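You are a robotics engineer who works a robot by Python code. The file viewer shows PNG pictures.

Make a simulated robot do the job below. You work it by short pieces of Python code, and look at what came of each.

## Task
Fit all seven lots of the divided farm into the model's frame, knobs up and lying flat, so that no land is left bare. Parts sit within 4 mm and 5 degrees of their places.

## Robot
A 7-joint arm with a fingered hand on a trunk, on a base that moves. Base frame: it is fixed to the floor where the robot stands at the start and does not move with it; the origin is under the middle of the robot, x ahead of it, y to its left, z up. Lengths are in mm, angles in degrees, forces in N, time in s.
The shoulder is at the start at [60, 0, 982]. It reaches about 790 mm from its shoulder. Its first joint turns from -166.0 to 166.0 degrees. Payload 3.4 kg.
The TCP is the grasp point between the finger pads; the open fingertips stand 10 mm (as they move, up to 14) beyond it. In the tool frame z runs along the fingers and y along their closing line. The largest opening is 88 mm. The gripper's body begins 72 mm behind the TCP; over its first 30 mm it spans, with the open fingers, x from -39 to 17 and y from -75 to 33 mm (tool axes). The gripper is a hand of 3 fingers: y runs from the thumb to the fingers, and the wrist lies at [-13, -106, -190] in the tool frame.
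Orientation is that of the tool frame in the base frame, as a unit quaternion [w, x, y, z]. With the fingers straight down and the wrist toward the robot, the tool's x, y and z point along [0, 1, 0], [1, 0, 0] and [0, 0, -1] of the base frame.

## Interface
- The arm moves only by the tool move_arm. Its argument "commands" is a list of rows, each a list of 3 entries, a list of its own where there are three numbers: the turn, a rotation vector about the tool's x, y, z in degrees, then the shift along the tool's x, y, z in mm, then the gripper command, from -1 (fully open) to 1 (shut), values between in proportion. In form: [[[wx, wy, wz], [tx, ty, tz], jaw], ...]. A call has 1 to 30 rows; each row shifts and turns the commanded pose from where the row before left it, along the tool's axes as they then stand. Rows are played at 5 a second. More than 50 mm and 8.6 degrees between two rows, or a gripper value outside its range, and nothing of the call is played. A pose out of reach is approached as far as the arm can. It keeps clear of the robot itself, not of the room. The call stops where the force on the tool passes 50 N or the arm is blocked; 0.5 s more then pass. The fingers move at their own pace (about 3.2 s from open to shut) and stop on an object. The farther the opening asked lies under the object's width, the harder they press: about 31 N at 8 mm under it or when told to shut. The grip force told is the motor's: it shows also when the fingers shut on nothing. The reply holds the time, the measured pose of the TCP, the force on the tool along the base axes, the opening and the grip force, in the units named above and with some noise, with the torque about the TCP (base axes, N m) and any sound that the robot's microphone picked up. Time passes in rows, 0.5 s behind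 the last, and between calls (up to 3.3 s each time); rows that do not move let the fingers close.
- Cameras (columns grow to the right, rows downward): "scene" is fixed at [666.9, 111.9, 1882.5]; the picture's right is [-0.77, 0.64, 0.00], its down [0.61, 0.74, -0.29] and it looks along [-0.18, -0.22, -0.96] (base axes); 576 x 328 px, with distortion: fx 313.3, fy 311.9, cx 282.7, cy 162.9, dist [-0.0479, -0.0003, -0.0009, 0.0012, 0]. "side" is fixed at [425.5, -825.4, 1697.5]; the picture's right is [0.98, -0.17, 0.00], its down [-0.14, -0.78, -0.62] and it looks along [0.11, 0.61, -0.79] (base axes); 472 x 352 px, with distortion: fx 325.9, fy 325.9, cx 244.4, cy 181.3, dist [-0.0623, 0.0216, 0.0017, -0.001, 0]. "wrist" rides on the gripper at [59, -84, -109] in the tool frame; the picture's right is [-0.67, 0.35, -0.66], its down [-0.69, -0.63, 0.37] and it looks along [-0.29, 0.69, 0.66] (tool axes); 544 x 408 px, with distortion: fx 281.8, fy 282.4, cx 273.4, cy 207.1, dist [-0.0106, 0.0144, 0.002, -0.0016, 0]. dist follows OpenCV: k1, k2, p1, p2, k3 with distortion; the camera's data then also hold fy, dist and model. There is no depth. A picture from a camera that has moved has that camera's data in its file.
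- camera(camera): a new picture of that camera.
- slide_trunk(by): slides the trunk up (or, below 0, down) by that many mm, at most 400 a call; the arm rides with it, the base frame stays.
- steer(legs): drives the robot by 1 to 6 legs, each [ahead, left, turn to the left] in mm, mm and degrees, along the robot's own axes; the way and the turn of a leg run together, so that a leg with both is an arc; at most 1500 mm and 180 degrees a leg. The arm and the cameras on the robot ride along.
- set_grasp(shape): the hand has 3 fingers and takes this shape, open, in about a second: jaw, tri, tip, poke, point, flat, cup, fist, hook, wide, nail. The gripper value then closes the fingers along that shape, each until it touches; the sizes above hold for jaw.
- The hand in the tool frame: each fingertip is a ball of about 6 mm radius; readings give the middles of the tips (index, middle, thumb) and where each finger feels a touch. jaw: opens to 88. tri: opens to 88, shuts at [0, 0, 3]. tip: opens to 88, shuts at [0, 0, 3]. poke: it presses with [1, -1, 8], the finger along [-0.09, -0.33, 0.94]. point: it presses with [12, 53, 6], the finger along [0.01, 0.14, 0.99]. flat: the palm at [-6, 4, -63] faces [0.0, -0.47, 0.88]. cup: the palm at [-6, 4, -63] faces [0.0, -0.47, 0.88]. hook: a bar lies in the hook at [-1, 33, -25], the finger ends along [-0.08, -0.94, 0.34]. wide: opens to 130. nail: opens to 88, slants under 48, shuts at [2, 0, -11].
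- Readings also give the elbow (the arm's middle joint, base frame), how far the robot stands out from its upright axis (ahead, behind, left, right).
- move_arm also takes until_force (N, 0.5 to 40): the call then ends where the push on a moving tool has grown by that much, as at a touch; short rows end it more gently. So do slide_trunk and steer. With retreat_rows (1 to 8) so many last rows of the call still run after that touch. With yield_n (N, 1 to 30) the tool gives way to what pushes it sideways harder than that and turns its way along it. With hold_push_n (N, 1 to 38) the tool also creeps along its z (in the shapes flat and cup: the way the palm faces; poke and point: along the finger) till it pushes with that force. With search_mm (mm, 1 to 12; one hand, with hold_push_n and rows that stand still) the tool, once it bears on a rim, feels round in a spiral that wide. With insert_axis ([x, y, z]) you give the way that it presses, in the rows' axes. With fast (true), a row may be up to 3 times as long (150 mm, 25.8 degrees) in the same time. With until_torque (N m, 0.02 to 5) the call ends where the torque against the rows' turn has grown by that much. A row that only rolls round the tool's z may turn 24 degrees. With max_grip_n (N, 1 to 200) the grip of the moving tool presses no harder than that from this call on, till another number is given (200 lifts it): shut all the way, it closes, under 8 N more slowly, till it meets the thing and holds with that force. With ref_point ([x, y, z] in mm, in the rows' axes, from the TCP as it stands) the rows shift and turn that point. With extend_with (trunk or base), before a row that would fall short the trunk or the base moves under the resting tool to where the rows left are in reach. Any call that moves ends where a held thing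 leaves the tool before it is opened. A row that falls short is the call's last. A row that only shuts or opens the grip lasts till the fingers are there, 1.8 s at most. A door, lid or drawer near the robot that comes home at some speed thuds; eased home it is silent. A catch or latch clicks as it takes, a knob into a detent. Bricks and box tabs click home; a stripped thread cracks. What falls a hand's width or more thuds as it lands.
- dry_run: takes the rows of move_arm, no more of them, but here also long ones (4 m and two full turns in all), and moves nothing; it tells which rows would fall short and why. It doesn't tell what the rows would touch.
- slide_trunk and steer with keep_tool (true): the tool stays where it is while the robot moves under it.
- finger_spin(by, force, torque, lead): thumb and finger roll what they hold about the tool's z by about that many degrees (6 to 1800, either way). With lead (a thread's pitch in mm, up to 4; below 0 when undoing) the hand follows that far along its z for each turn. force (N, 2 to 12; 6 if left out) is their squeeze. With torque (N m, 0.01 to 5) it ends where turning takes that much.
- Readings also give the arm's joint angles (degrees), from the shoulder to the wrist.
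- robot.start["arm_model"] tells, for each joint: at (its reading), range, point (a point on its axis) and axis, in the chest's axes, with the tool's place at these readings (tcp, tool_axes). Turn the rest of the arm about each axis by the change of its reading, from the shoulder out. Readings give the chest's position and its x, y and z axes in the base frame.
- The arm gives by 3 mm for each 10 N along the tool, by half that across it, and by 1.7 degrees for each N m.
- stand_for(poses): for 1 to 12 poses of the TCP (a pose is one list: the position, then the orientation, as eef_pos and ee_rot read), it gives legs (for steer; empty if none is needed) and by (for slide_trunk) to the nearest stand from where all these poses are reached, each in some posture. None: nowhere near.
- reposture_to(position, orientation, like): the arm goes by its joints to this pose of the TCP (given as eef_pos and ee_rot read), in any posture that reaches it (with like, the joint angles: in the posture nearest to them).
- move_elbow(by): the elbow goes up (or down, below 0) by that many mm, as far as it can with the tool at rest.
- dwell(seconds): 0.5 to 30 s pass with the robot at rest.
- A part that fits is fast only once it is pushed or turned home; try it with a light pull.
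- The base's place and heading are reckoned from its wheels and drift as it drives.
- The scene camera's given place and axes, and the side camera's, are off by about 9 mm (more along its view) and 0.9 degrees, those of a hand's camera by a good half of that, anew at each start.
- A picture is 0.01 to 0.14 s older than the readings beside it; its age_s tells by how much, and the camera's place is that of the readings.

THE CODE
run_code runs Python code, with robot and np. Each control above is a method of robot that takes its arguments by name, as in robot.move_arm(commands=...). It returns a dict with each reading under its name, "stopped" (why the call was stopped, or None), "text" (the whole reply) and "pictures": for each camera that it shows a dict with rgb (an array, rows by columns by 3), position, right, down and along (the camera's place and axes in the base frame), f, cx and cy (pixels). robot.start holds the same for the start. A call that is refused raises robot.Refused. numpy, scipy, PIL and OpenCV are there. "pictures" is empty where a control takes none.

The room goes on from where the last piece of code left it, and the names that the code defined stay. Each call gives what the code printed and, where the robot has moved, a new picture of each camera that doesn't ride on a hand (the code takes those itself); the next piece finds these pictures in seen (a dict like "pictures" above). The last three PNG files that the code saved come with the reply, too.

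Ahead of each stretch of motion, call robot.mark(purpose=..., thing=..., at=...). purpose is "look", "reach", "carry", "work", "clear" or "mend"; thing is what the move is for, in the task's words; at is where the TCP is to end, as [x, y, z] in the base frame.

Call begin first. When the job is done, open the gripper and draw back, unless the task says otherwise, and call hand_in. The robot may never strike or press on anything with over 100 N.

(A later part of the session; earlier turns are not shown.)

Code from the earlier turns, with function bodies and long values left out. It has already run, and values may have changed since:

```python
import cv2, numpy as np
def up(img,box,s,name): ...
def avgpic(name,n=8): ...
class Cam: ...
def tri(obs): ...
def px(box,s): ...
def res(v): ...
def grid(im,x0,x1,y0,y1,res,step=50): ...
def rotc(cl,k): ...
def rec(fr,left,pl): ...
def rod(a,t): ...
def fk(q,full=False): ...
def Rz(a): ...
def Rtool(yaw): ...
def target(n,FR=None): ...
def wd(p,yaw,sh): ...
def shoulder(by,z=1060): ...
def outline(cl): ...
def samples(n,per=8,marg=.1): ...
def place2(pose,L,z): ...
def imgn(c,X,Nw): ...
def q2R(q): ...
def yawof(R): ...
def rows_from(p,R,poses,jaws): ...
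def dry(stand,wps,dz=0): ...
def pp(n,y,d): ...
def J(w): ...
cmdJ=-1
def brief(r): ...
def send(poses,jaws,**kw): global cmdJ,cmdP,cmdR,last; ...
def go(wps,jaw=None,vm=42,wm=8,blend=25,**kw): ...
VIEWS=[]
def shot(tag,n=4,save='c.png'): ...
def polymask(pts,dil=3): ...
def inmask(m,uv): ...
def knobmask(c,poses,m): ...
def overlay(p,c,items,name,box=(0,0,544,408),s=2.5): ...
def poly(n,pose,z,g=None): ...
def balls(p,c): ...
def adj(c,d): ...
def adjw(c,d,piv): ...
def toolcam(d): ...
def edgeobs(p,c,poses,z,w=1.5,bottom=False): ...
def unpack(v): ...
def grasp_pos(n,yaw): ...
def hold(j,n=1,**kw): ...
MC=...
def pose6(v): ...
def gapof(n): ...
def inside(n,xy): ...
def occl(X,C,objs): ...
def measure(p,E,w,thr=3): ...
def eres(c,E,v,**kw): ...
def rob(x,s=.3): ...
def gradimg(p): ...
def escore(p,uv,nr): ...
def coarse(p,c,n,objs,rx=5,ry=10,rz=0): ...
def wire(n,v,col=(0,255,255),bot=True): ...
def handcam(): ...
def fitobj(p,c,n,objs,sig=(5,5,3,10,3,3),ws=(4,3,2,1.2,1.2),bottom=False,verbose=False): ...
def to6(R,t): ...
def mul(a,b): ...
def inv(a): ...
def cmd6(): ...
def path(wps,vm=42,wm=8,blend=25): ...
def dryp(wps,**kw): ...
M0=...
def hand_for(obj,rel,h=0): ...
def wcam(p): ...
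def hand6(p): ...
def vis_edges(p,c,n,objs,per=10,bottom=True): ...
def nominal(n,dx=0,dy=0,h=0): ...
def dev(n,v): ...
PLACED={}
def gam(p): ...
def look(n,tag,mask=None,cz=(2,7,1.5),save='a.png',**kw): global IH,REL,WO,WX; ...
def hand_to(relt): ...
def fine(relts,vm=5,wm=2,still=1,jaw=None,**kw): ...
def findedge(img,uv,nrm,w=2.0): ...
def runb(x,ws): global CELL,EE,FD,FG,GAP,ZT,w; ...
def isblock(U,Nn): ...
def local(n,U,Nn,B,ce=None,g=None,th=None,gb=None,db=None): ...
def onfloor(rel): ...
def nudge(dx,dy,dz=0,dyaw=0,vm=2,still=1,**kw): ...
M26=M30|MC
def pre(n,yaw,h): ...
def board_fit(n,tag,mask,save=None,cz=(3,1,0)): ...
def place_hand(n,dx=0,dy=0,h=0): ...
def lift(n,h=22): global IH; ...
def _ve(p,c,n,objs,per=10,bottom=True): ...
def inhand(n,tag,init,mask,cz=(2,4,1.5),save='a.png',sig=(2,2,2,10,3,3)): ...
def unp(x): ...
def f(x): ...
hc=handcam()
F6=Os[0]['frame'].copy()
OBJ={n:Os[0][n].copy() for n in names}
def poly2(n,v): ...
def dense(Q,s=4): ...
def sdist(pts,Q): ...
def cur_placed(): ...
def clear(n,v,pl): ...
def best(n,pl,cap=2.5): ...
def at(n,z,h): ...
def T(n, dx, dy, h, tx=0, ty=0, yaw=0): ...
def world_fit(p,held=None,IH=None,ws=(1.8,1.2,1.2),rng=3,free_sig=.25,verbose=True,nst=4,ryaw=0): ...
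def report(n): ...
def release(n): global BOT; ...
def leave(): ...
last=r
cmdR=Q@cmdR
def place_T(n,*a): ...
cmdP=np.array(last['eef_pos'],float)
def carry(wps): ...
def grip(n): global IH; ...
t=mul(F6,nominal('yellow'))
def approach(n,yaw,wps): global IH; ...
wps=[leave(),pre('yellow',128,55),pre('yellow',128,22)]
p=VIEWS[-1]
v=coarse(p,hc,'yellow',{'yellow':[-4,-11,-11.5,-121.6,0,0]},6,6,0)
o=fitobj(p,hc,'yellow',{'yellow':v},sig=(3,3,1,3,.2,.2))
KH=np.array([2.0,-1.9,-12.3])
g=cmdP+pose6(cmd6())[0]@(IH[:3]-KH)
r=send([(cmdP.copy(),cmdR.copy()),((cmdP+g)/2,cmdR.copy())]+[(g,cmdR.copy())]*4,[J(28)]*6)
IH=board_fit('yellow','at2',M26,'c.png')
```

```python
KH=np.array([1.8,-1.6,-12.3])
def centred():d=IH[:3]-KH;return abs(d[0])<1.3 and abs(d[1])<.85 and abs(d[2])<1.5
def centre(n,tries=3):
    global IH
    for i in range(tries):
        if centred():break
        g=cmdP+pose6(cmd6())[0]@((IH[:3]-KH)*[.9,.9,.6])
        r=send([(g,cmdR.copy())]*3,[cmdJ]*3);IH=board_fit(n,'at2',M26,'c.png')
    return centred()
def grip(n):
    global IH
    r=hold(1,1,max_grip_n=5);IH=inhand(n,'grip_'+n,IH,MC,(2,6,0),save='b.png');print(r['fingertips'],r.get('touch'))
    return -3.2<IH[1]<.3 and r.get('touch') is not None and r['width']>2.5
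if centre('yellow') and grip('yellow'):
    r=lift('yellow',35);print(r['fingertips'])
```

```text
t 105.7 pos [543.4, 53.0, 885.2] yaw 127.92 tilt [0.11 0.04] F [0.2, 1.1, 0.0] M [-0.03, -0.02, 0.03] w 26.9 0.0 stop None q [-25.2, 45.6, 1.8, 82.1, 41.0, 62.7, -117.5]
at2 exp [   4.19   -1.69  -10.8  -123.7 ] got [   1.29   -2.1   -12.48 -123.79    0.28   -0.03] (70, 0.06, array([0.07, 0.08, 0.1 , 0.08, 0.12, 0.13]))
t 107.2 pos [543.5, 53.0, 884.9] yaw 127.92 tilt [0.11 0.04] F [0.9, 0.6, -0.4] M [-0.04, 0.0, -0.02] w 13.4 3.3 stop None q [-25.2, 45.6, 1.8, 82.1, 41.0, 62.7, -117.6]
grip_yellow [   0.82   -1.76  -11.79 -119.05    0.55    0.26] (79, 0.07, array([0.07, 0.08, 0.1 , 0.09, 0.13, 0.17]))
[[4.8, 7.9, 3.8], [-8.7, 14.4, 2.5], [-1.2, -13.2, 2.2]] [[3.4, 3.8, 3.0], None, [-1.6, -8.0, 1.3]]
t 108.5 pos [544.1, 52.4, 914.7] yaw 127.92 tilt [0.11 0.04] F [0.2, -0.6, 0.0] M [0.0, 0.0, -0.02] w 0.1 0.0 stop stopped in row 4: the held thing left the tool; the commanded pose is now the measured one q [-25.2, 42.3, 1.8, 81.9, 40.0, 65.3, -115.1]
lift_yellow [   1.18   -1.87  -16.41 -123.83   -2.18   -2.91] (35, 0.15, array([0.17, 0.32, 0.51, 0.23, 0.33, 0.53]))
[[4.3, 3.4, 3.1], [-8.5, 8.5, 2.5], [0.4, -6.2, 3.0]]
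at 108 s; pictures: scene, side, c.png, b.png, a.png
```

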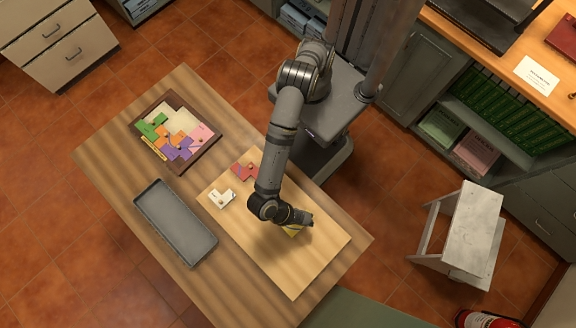

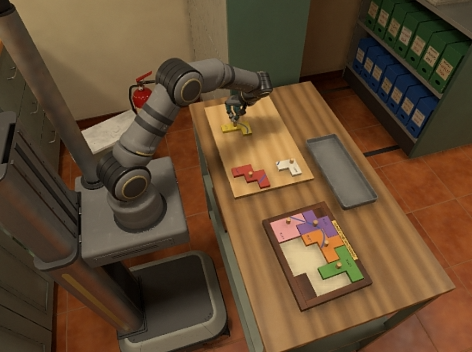

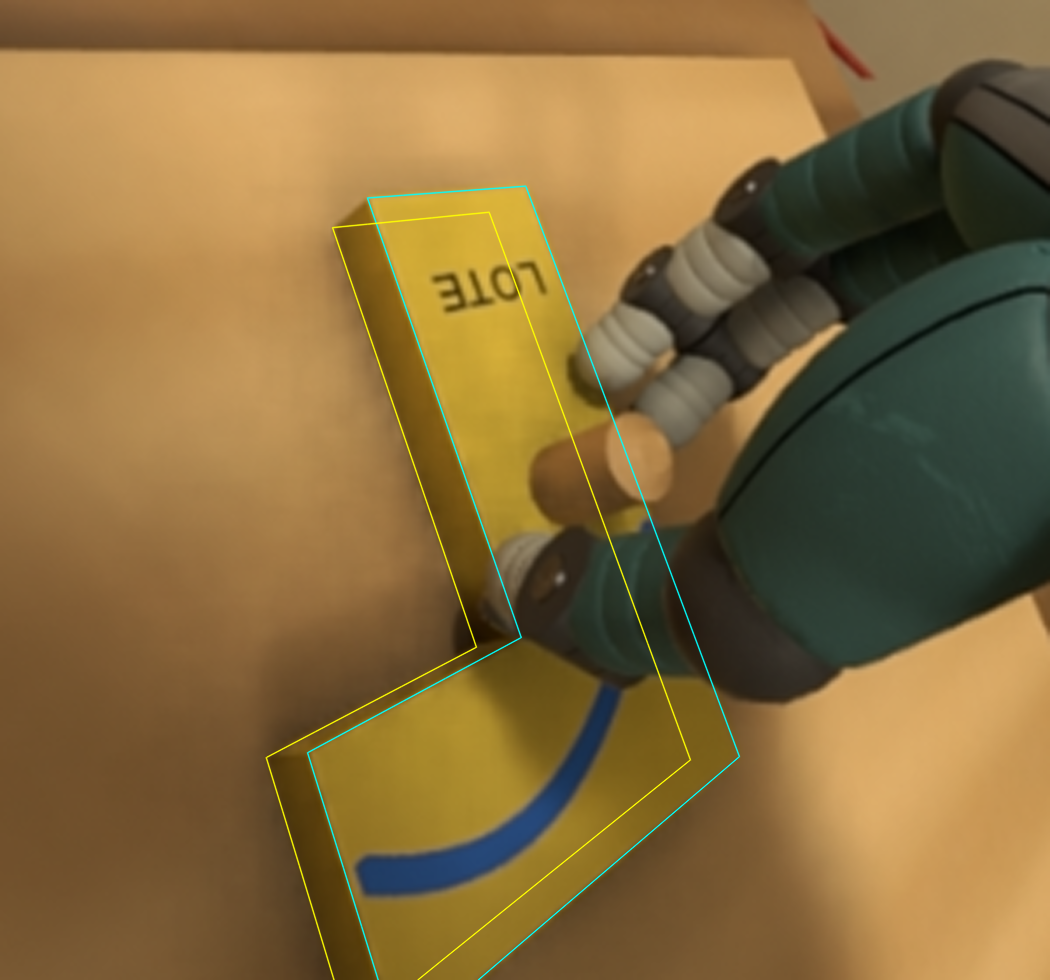

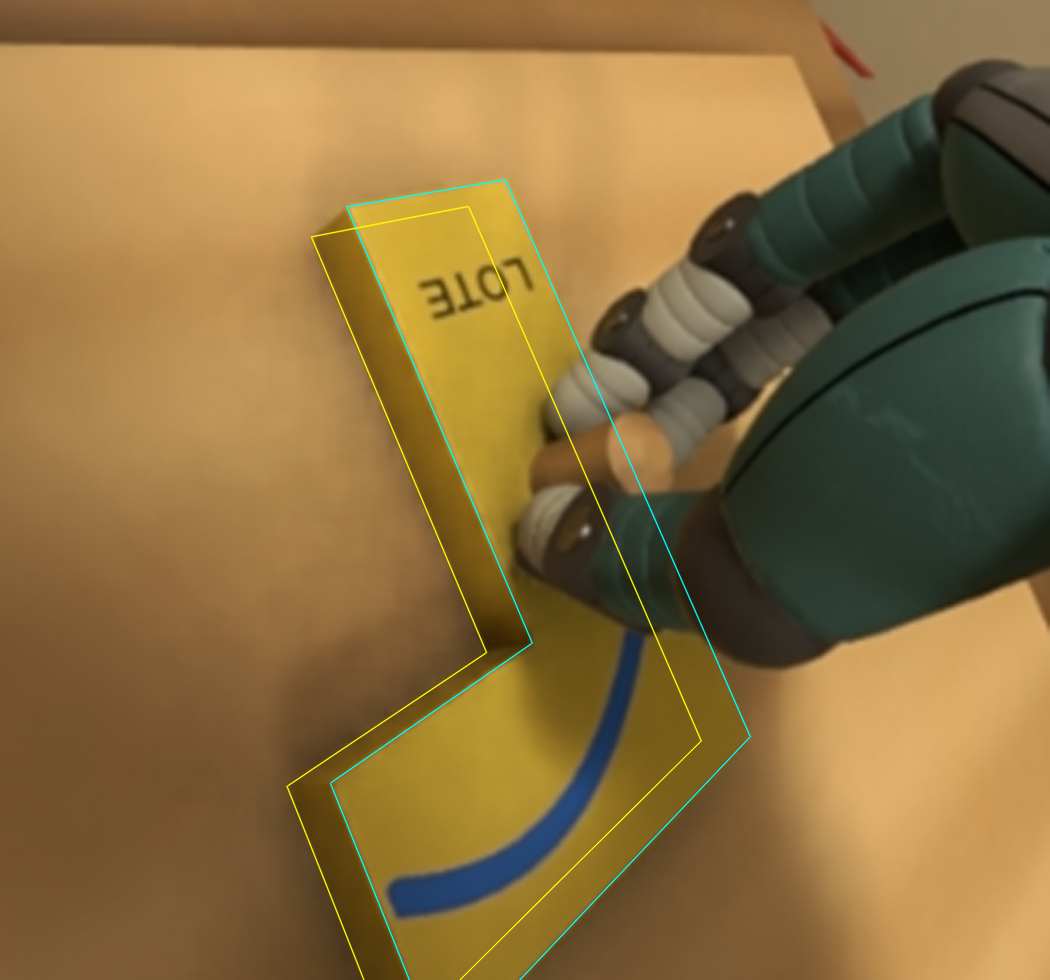

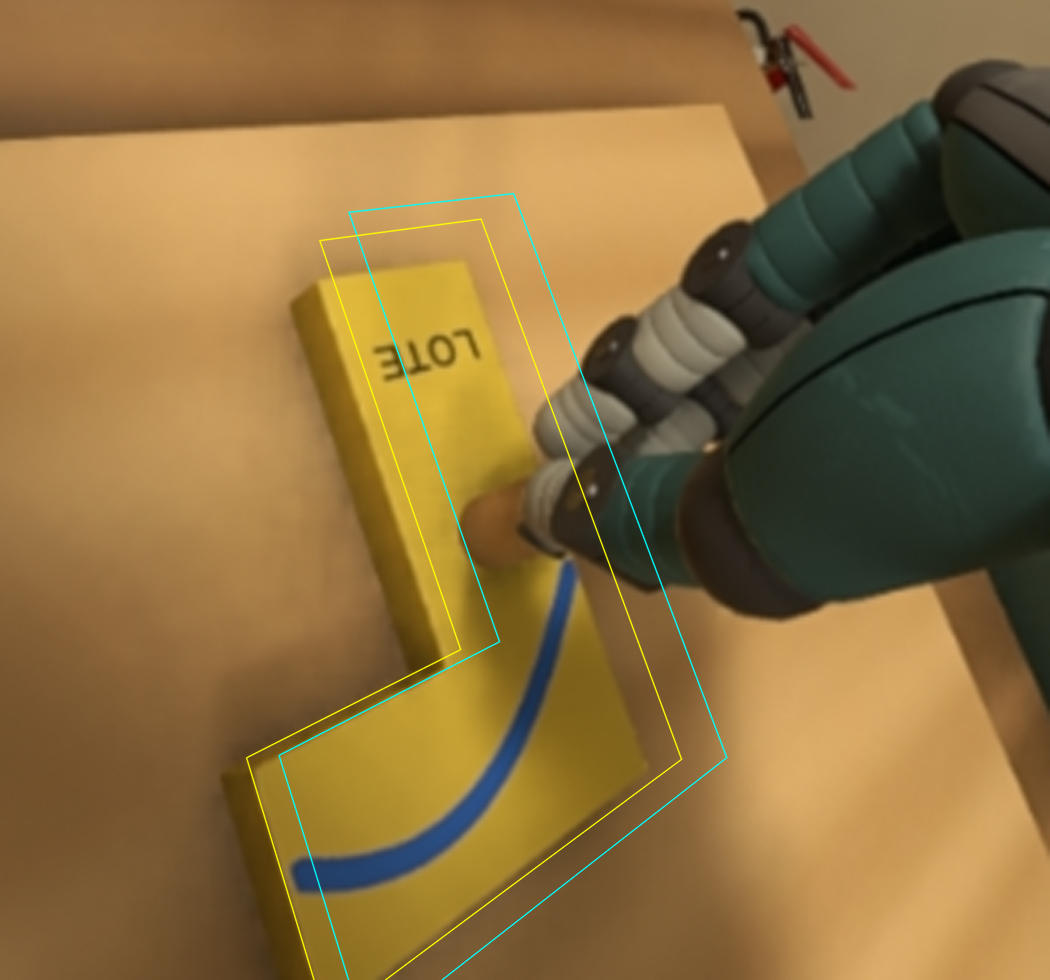

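```python
print(last['text'])
p=VIEWS[-1];p['mask']=MC|M0
v=coarse(p,hc,'yellow',{'yellow':[0,-5,-41.5,-123,0,0]},8,8,0);o=fitobj(p,hc,'yellow',{'yellow':v},sig=(3,3,1,3,.2,.2));print(o);IH=o[0]
KH=np.array([1.8,-1.9,-14.6])
g=cmdP+pose6(cmd6())[0]@(IH[:3]-KH)
robot.mark(purpose='mend',thing='yellow lot',at=g.tolist())
OBJ['yellow']=mul(hand6(p),IH);OBJ['yellow'][4:]=0
def grip(n):
    global IH
    r=hold(1,2,max_grip_n=5);IH=inhand(n,'grip_'+n,IH,MC,(2,6,0),save='b.png');print(r['fingertips'],r.get('touch'))
    return -3.2<IH[1]<.3 and r.get('touch') is not None and all(t is not None for t in r['touch']) and 2.5<r['width']<9
if o[2]<.2 and o[1]>50:
    ps=[(cmdP.copy(),cmdR.copy())]+path([np.r_[g[:2],g[2]+18,cmd6()[3:]],np.r_[g,cmd6()[3:]]],10,8,5);ps+=[ps[-1]]*2
    r=send(ps,[J(28)]*len(ps));IH=board_fit('yellow','at3',M26,'c.png',cz=(4.5,1,0))
    if centre('yellow') and grip('yellow'):print('ok')
```

```text
time: 108.5
eef_pos: [544.1, 52.4, 914.7]
ee_rot: [0.001, -0.325, 0.946, 0.0]
contact_force: [0.2, -0.6, 0.0]
moment: [0.0, 0.0, -0.02]
width: 0.1
gripper_force: 0.0
shape: jaw
fingertips: [[4.3, 3.4, 3.1], [-8.5, 8.5, 2.5], [0.4, -6.2, 3.0]]
joint angles: [-25.2, 42.3, 1.8, 81.9, 40.0, 65.3, -115.1]
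elbow: [389.2, -178.8, 1251.4]
joints allow a turn about the tool's z of: [240.0, -80.0]
trunk travel left (down, up): [-554.0, 36.0]
robot x, y, heading: [161.7, -291.9, 6.6]
stands out: [532.0, 264.0, 342.0, 263.0]
chest position: [158.8, -292.1, 1080.7]
chest axes: [[0.9933, 0.1155, 0.0001], [-0.1155, 0.9933, -0.001], [-0.0002, 0.0009, 1.0]]
stopped in row 4: the held thing left the tool; the commanded pose is now the measured one
(array([   3.17524714,   -7.07868659,  -39.6857215 , -123.94987384,    0.15479139,    0.03917091]), 89, 0.06, array([0.07, 0.09, 0.13, 0.08, 0.12, 0.14]))
t 111.1 pos [546.4, 58.1, 888.7] yaw 127.92 tilt [0.11 0.04] F [-0.1, -0.5, 0.0] M [-0.03, 0.03, -0.02] w 26.9 0.1 stop None q [-25.1, 46.4, 2.4, 80.1, 40.2, 63.3, -116.3]
at3 exp [   1.52   -0.85  -14.1  -123.95] got [   1.14   -1.59  -14.8  -123.91    0.25   -0.03] (74, 0.06, array([0.06, 0.08, 0.1 , 0.08, 0.12, 0.13]))
t 113.2 pos [546.5, 58.1, 888.6] yaw 127.92 tilt [0.11 0.04] F [0.6, -0.4, -0.1] M [-0.02, 0.0, 0.01] w 3.6 4.6 stop None q [-25.1, 46.4, 2.4, 80.1, 40.2, 63.3, -116.3]
grip_yellow [   2.08   -2.2   -14.36 -123.1     0.25   -0.03] (83, 0.06, array([0.07, 0.08, 0.1 , 0.09, 0.13, 0.17]))
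[[6.8, 8.5, 3.9], [-9.7, 7.7, 3.5], [-0.4, -10.2, 2.8]] [[2.3, 5.5, 3.6], [-6.9, 5.0, 3.9], [-1.0, -5.7, 3.2]]
ok
at 113 s; pictures: scene, side, c.png, b.png
```

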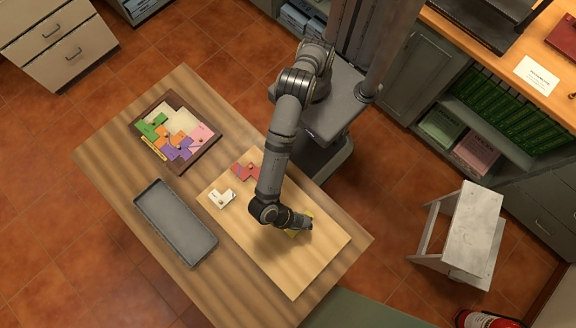

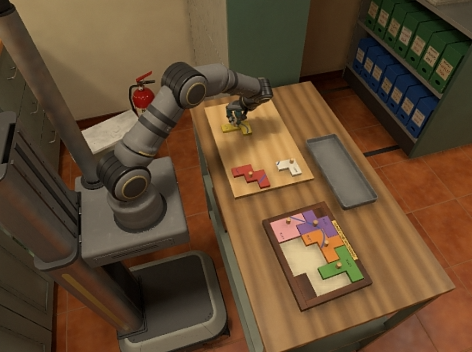

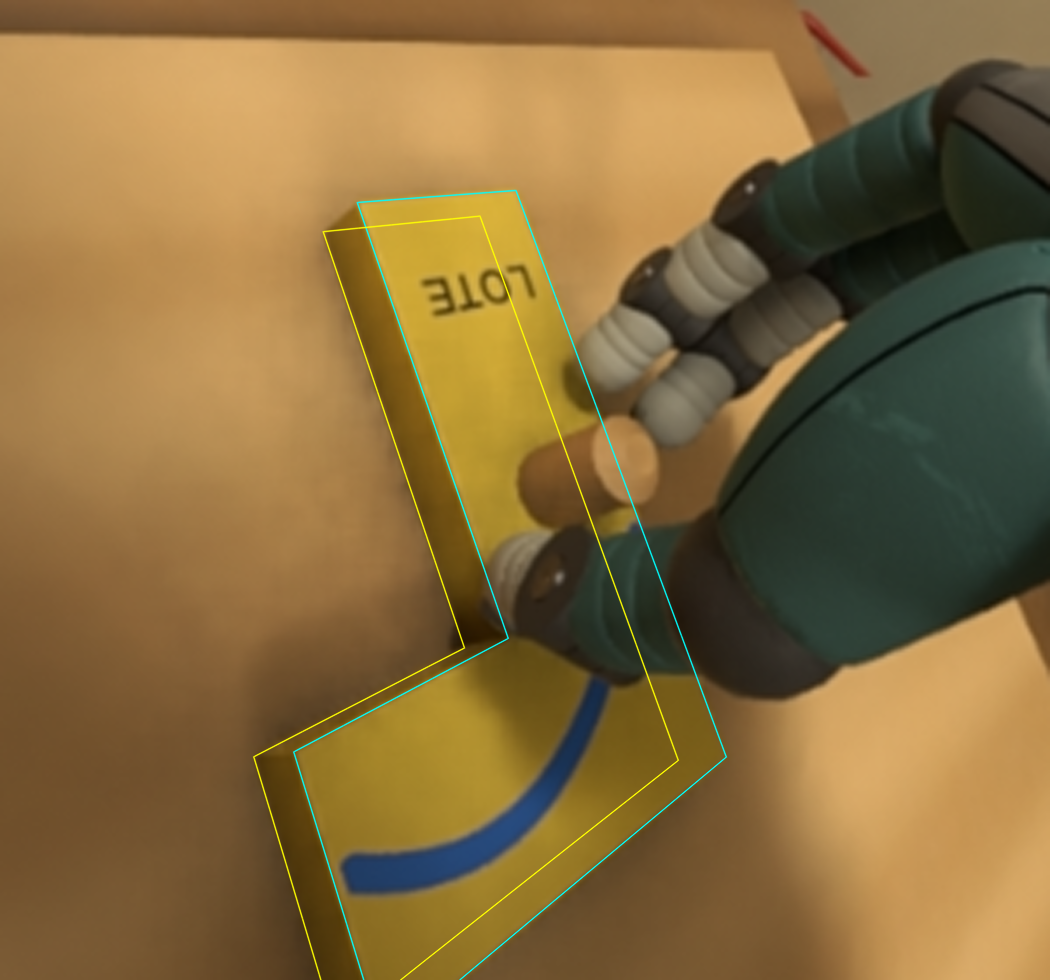

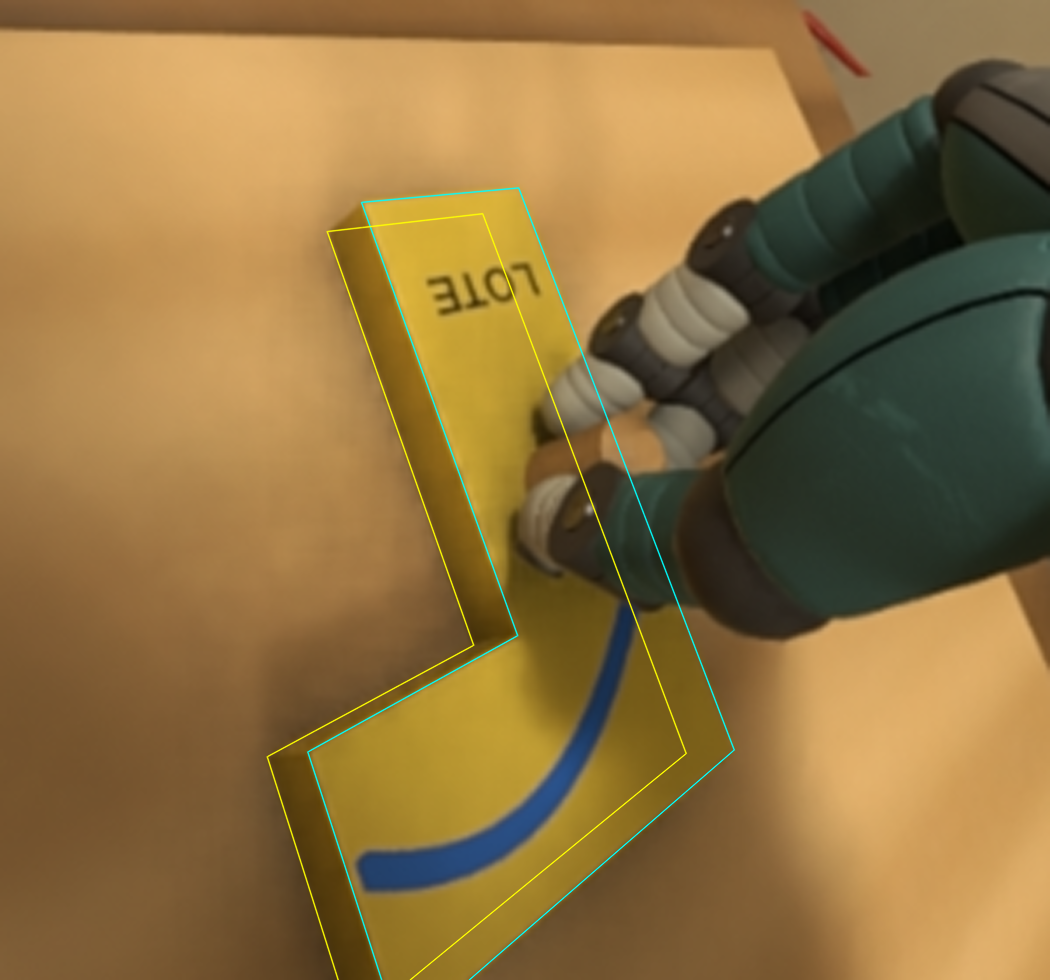

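```python
def held_ok(r):return not r['stopped'] and -3.4<IH[1]<.6 and np.abs(IH[4:]).max()<6 and all(t is not None for t in r.get('touch',[None]))
r=lift('yellow',25);print(r['fingertips'])
if held_ok(r):
    H=place_T('yellow',2.5,2.5,19,8,-5);c6=cmd6();print(H.round(1))
    wps=[np.r_[c6[:2],942,c6[3]-4,0,0],(600,-260,945,35),np.r_[H[:2],940,H[3:]],H]
    if dryp(wps+[place_T('yellow',0,0,10,8,-5)],vm=32,wm=7,blend=20) and carry(wps):
        look('yellow','hover');report('yellow');Z=best('yellow',cur_placed())
```

```text
t 114.6 pos [545.8, 56.2, 913.3] yaw 127.92 tilt [0.11 0.04] F [0.0, 0.1, -0.2] M [0.0, -0.01, 0.0] w 2.4 4.8 stop None q [-25.0, 43.4, 2.4, 80.2, 39.4, 65.6, -114.2]
lift_yellow [   2.09   -2.52  -14.67 -126.45   -1.45   -0.1 ] (112, 0.11, array([0.06, 0.08, 0.11, 0.1 , 0.14, 0.2 ]))
[[3.4, 8.2, 4.6], [-9.7, 7.7, 3.5], [-0.4, -10.2, 2.8]]
[ 700.4 -569.4  905.6  -44.7    9.8   -4.7]
29 every row is in reach
t 121.2 pos [700.2, -571.0, 904.2] yaw -44.42 tilt [4.67 9.85] F [0.9, 0.0, -0.4] M [-0.01, -0.02, 0.03] w 2.7 5.3 stop None q [10.5, 47.3, -41.3, 88.8, 65.6, 29.0, -30.2]
meas-cmd [-0.2 -1.6 -1.4]
hover [   2.05   -2.02  -14.37 -124.94   -0.93    0.39] (122, 0.14, array([0.06, 0.07, 0.1 , 0.08, 0.13, 0.18]))
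 world corr [ 0.55 -1.91 -0.81  0.09 -0.04 -0.15] sd [0.27 0.23 0.28 0.14] {'frame': (1, 0.96), 'orange': (38, 0.08), 'green': (93, 0.14)} [ 0.   -0.   -0.    0.   -0.   -0.   -0.1   0.02  0.05  0.11 -0.05 -0.11] [589, 595, 592, 453]
 off nominal [ 2.36  0.09 18.28  1.46  9.01 -5.17]
 underside [ 3.35  1.81 18.46  1.46  9.01 -5.17] clearance {'frame': 2.2, 'green': -2.11}
 best [-0.12 -0.1  -0.1 ] {'frame': 0.9, 'green': 0.85}
at 121 s; pictures: scene, side, a.png
```

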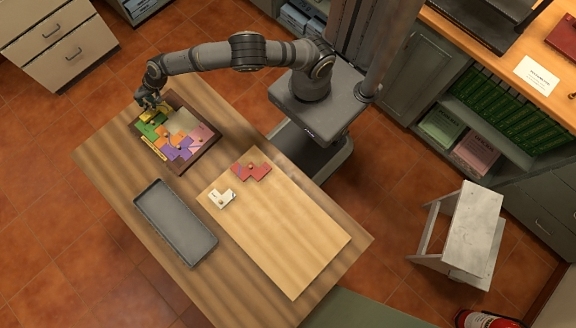

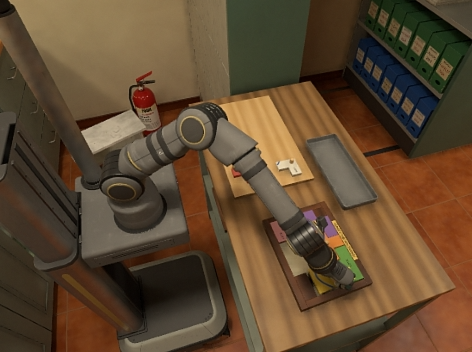

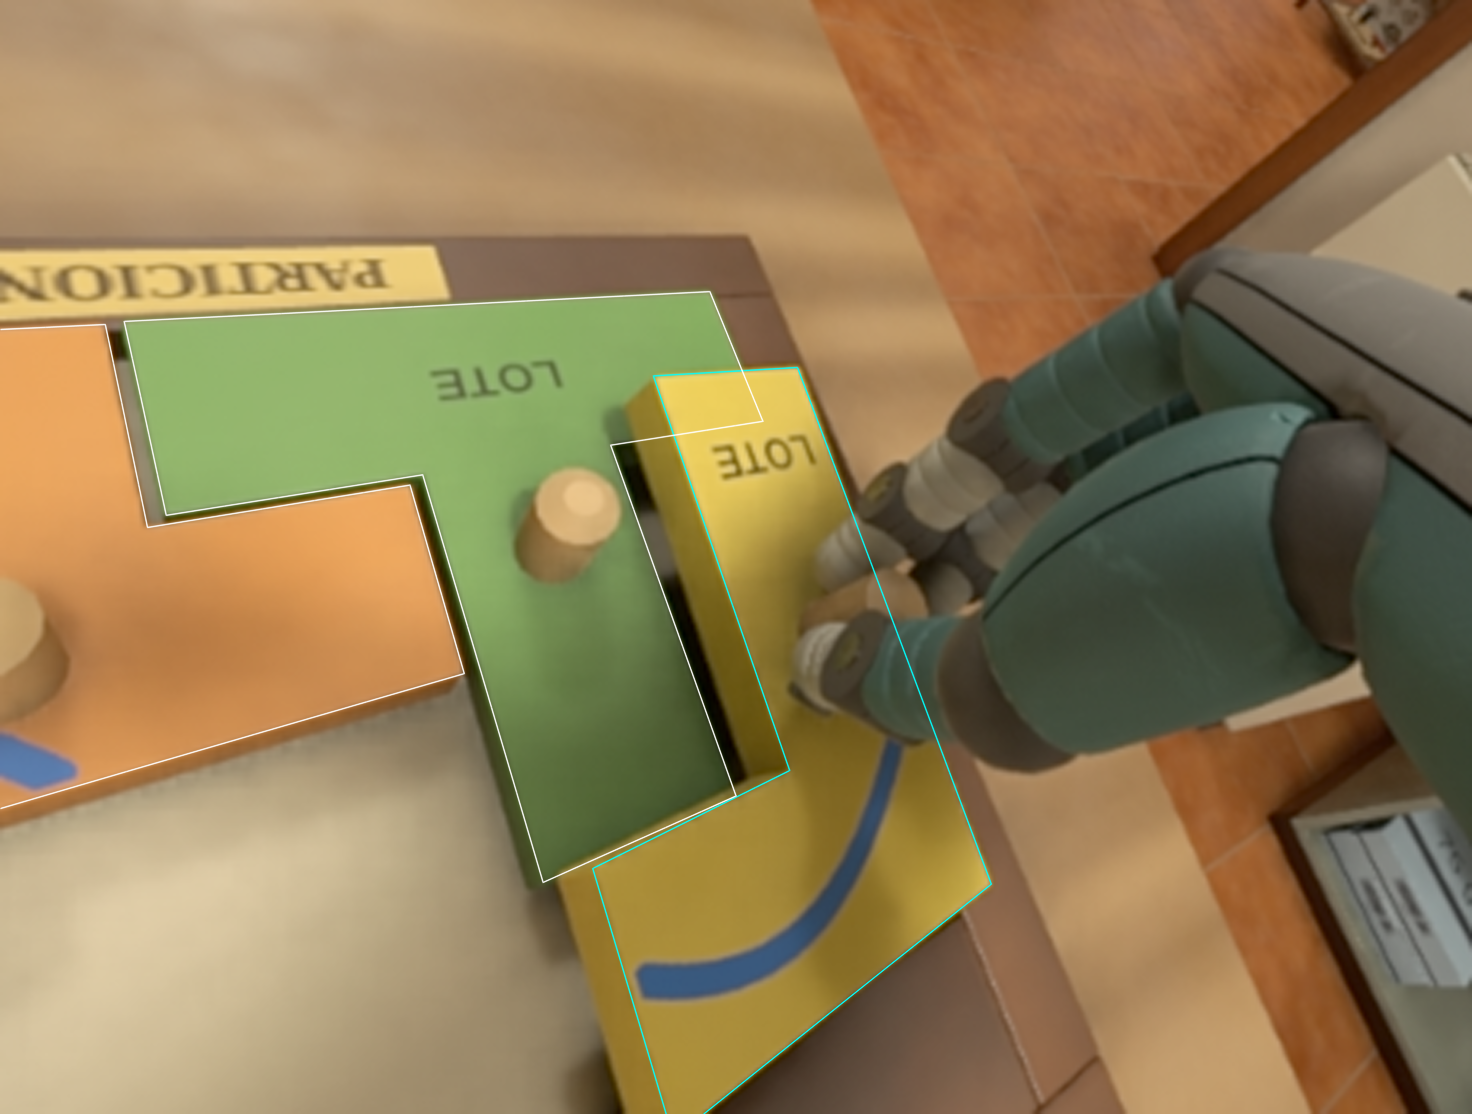

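```python
r=fine([T('yellow',2.2,2.4,14,9,-5),T('yellow',2,2.2,10.7,9,-5),T('yellow',-1.4,-1.2,10.4,9,-5)],vm=3.5,wm=3,still=1)
look('yellow','corner');report('yellow')
```

```text
t 122.8 pos [696.0, -572.8, 895.4] yaw -45.76 tilt [4.57 9.72] F [1.2, 0.8, -0.5] M [-0.05, 0.03, -0.04] w 2.5 5.0 stop None q [10.5, 48.0, -41.1, 89.3, 65.8, 27.9, -29.5]
   cmd [ 696.37 -573.1   897.6   -46.16    9.71   -4.5 ] cam-cmd [-0.4  0.3 -2.2] None
corner [   1.71   -1.53  -14.12 -127.39    0.28    4.23] (112, 0.09, array([0.05, 0.08, 0.1 , 0.09, 0.12, 0.17]))
 world corr [ 0.56 -2.8   0.85  0.03 -0.02 -0.14] sd [0.25 0.22 0.25 0.14] {'orange': (35, 0.08), 'green': (103, 0.12)} [ 0.   -0.   -0.    0.    0.    0.   -0.09  0.01  0.03  0.03 -0.08 -0.12] [621, 621, 621, 472]
 off nominal [-1.4  -0.57 10.01 -2.1  12.8  -3.69]
 underside [-0.7   1.87 10.31 -2.1  12.8  -3.69] clearance {'frame': 0.53, 'green': -1.36}
at 123 s; pictures: scene, side, a.png
```

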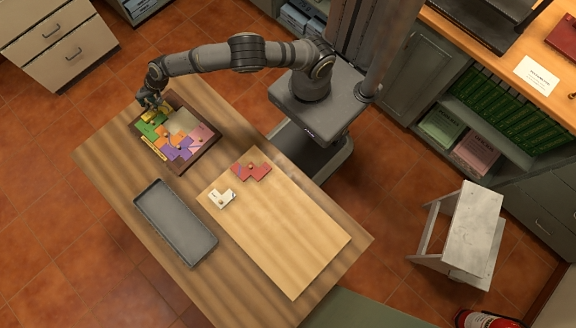

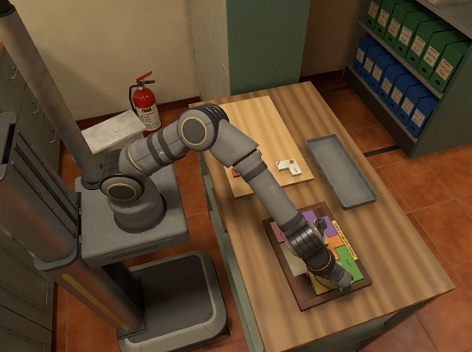

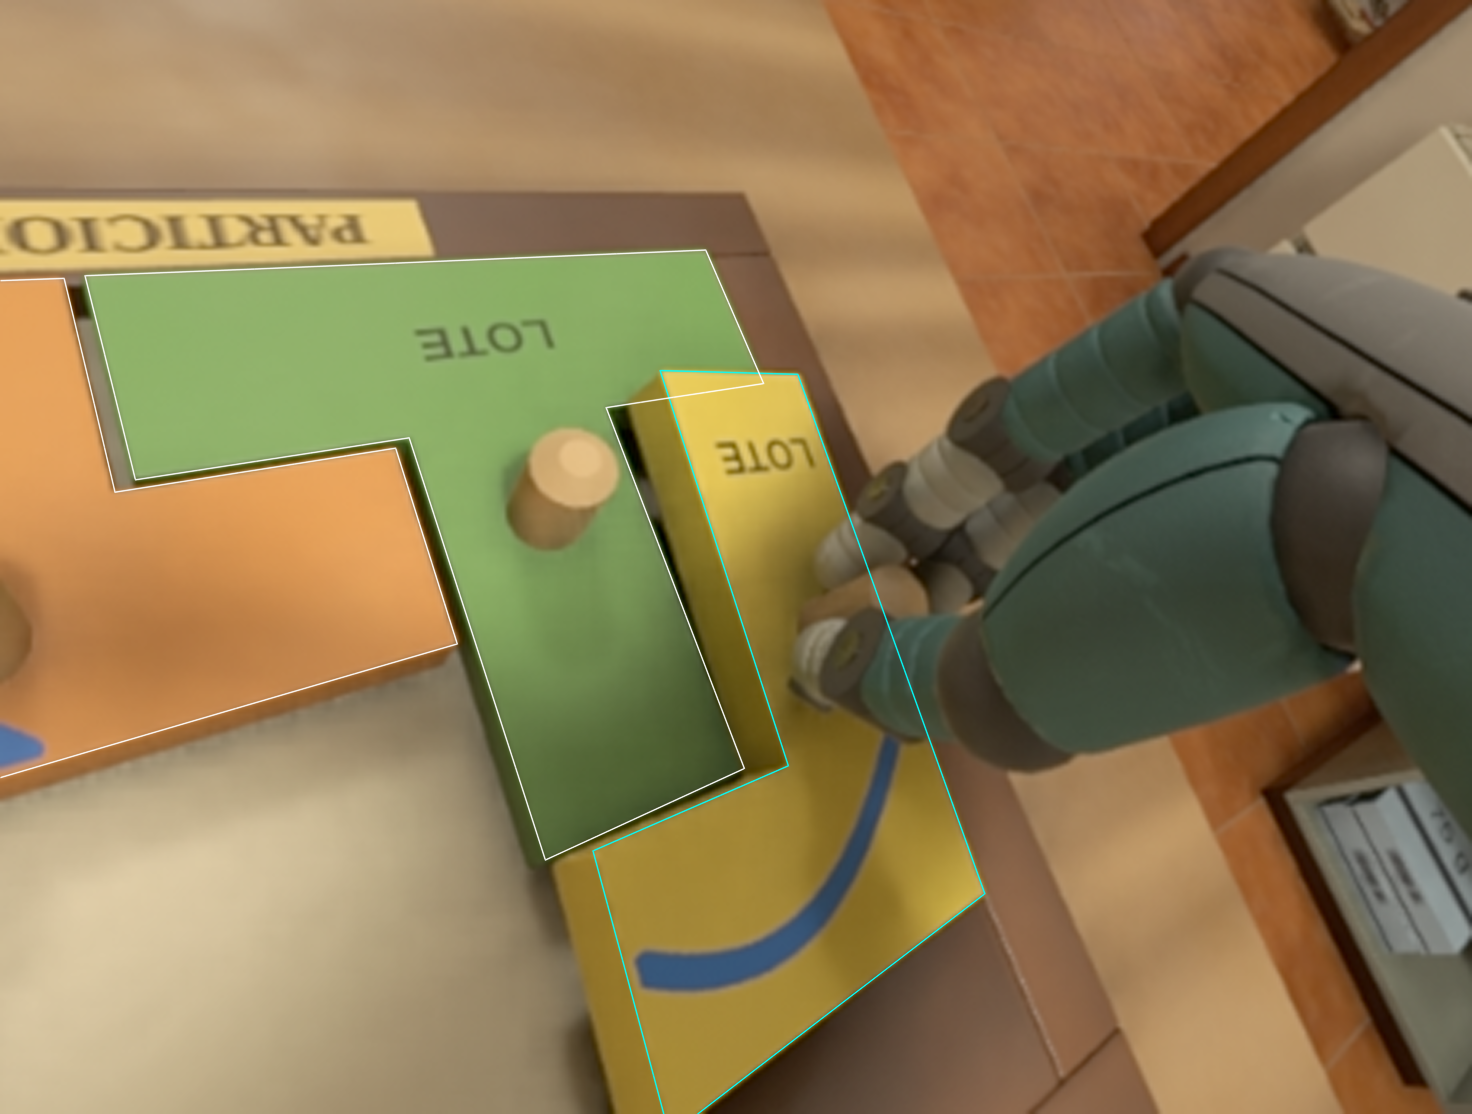

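```python
r=nudge(1.2,-.6,.3,.8,still=1)
look('yellow','corner2');report('yellow')
```

```text
t 123.7 pos [696.8, -573.6, 895.2] yaw -45.40 tilt [4.54 9.73] F [0.2, -0.9, 0.1] M [-0.05, -0.02, -0.03] w 2.7 4.8 stop None q [11.0, 48.1, -40.8, 88.9, 65.9, 28.1, -30.2]
   meas-cmd [-0.8 -0.1 -2.7] None
corner2 [   1.83   -1.98  -14.24 -127.14   -1.37    2.35] (113, 0.11, array([0.05, 0.08, 0.11, 0.09, 0.13, 0.18]))
 world corr [ 0.41 -1.7   0.43  0.09 -0.03 -0.12] sd [0.25 0.22 0.23 0.14] {'orange': (35, 0.05), 'green': (104, 0.14)} [-0.    0.    0.   -0.    0.    0.   -0.08  0.02  0.09  0.05 -0.06 -0.07] [644, 644, 644, 562]
 off nominal [-1.19 -2.06  9.16 -1.43 10.3  -3.28]
 underside [-0.56 -0.1   9.35 -1.43 10.3  -3.28] clearance {'frame': -0.22, 'green': 0.63}
at 124 s; pictures: scene, side, a.png
```

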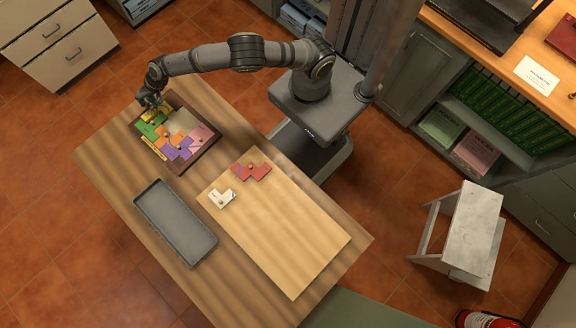

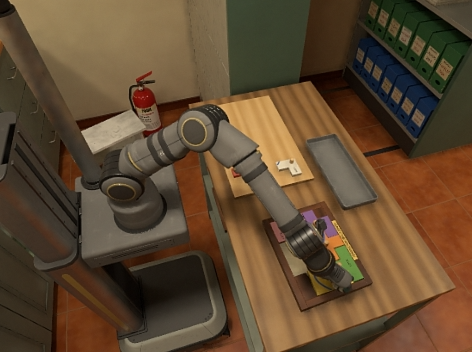

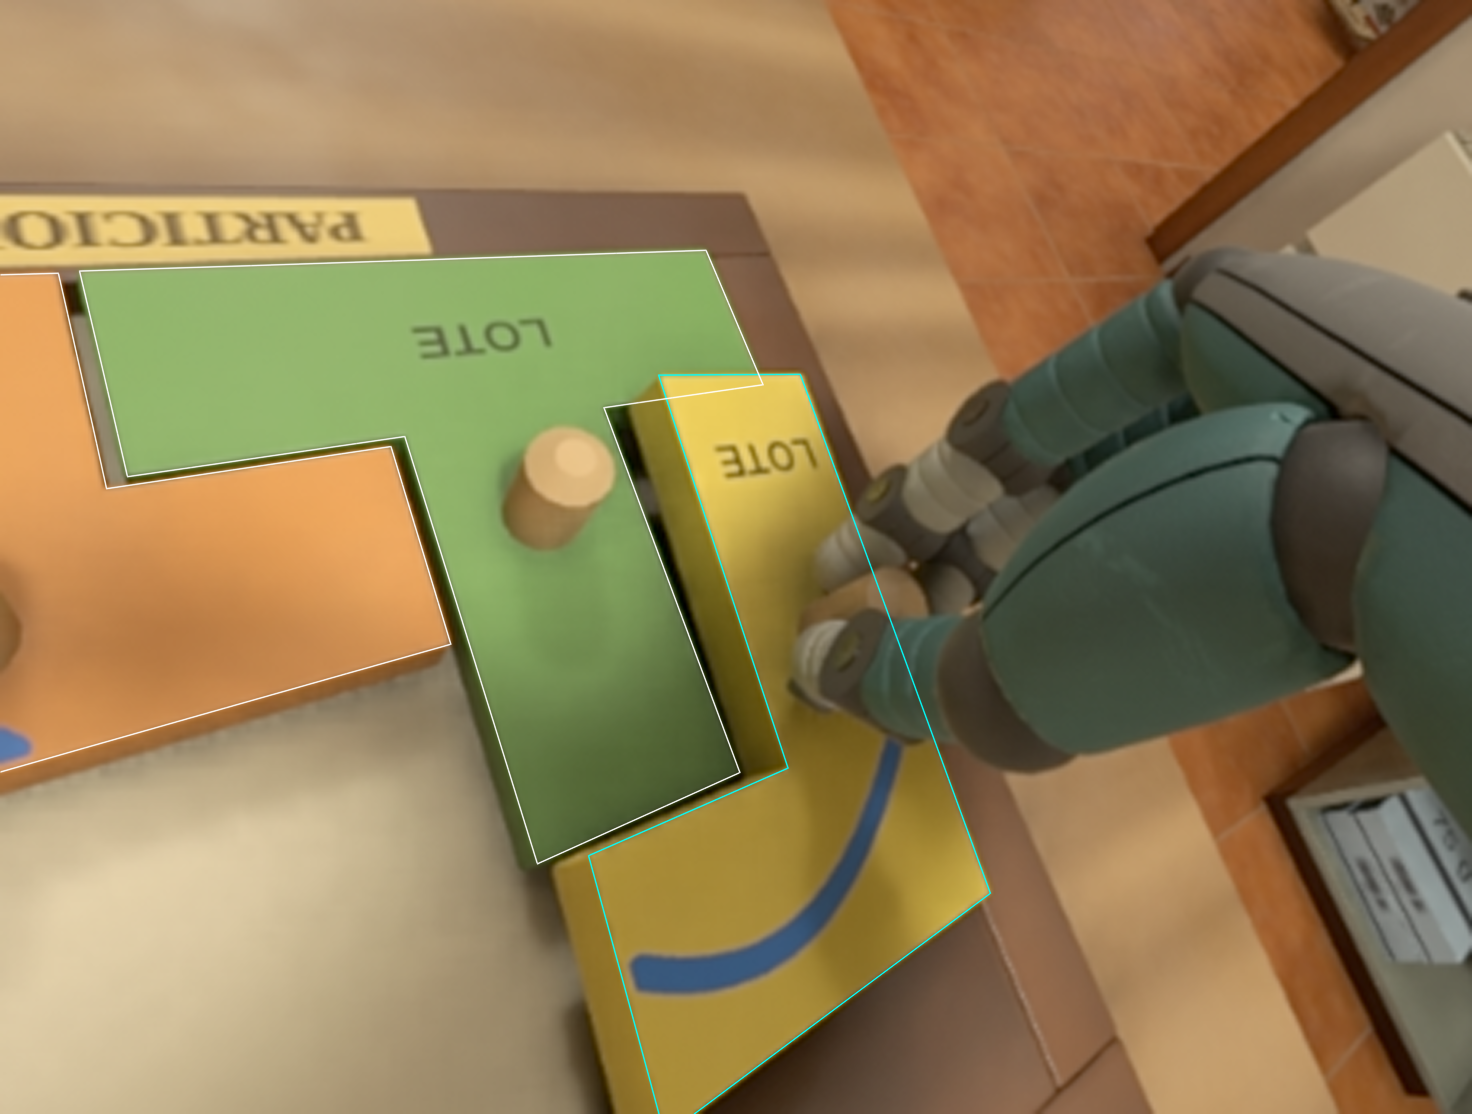

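```python
r=fine([T('yellow',-.4,-.1,6,5,-1.5,0),T('yellow',-.4,-.2,-.2,.5,0,0)],vm=3,wm=2.5,still=1,until_force=6)
BOT=False;look('yellow','down');BOT=True;report('yellow')
```

```text
t 125.6 pos [698.3, -568.9, 885.9] yaw -43.88 tilt [ 2.86 -0.28] F [-0.5, 0.4, 0.3] M [0.01, -0.01, 0.03] w 2.7 4.8 stop None q [5.2, 48.0, -41.3, 93.4, 65.1, 16.5, -33.2]
   cmd [ 698.54 -569.13  888.29  -43.71   -0.41   -2.83] cam-cmd [-0.2  0.2 -2.4] None
down [   1.93   -2.43  -14.33 -127.58   -1.77    2.01] (72, 0.04, array([0.07, 0.12, 0.13, 0.16, 0.14, 0.26]))
 world corr [-0.57 -1.9  -0.25  0.05 -0.24 -0.06] sd [0.24 0.19 0.18 0.13] {'frame': (2, 0.78), 'orange': (45, 0.07), 'green': (113, 0.1)} [ 0.   -0.    0.    0.    0.    0.   -0.01  0.01  0.09  0.08 -0.03 -0.07] [718, 723, 715, 724]
 off nominal [-0.07 -0.86  0.13 -0.34  0.03 -0.04]
 underside [-0.06 -0.85  0.13 -0.34  0.03 -0.04] clearance {'frame': -0.05, 'green': 1.25}
at 126 s; pictures: scene, side, a.png
```

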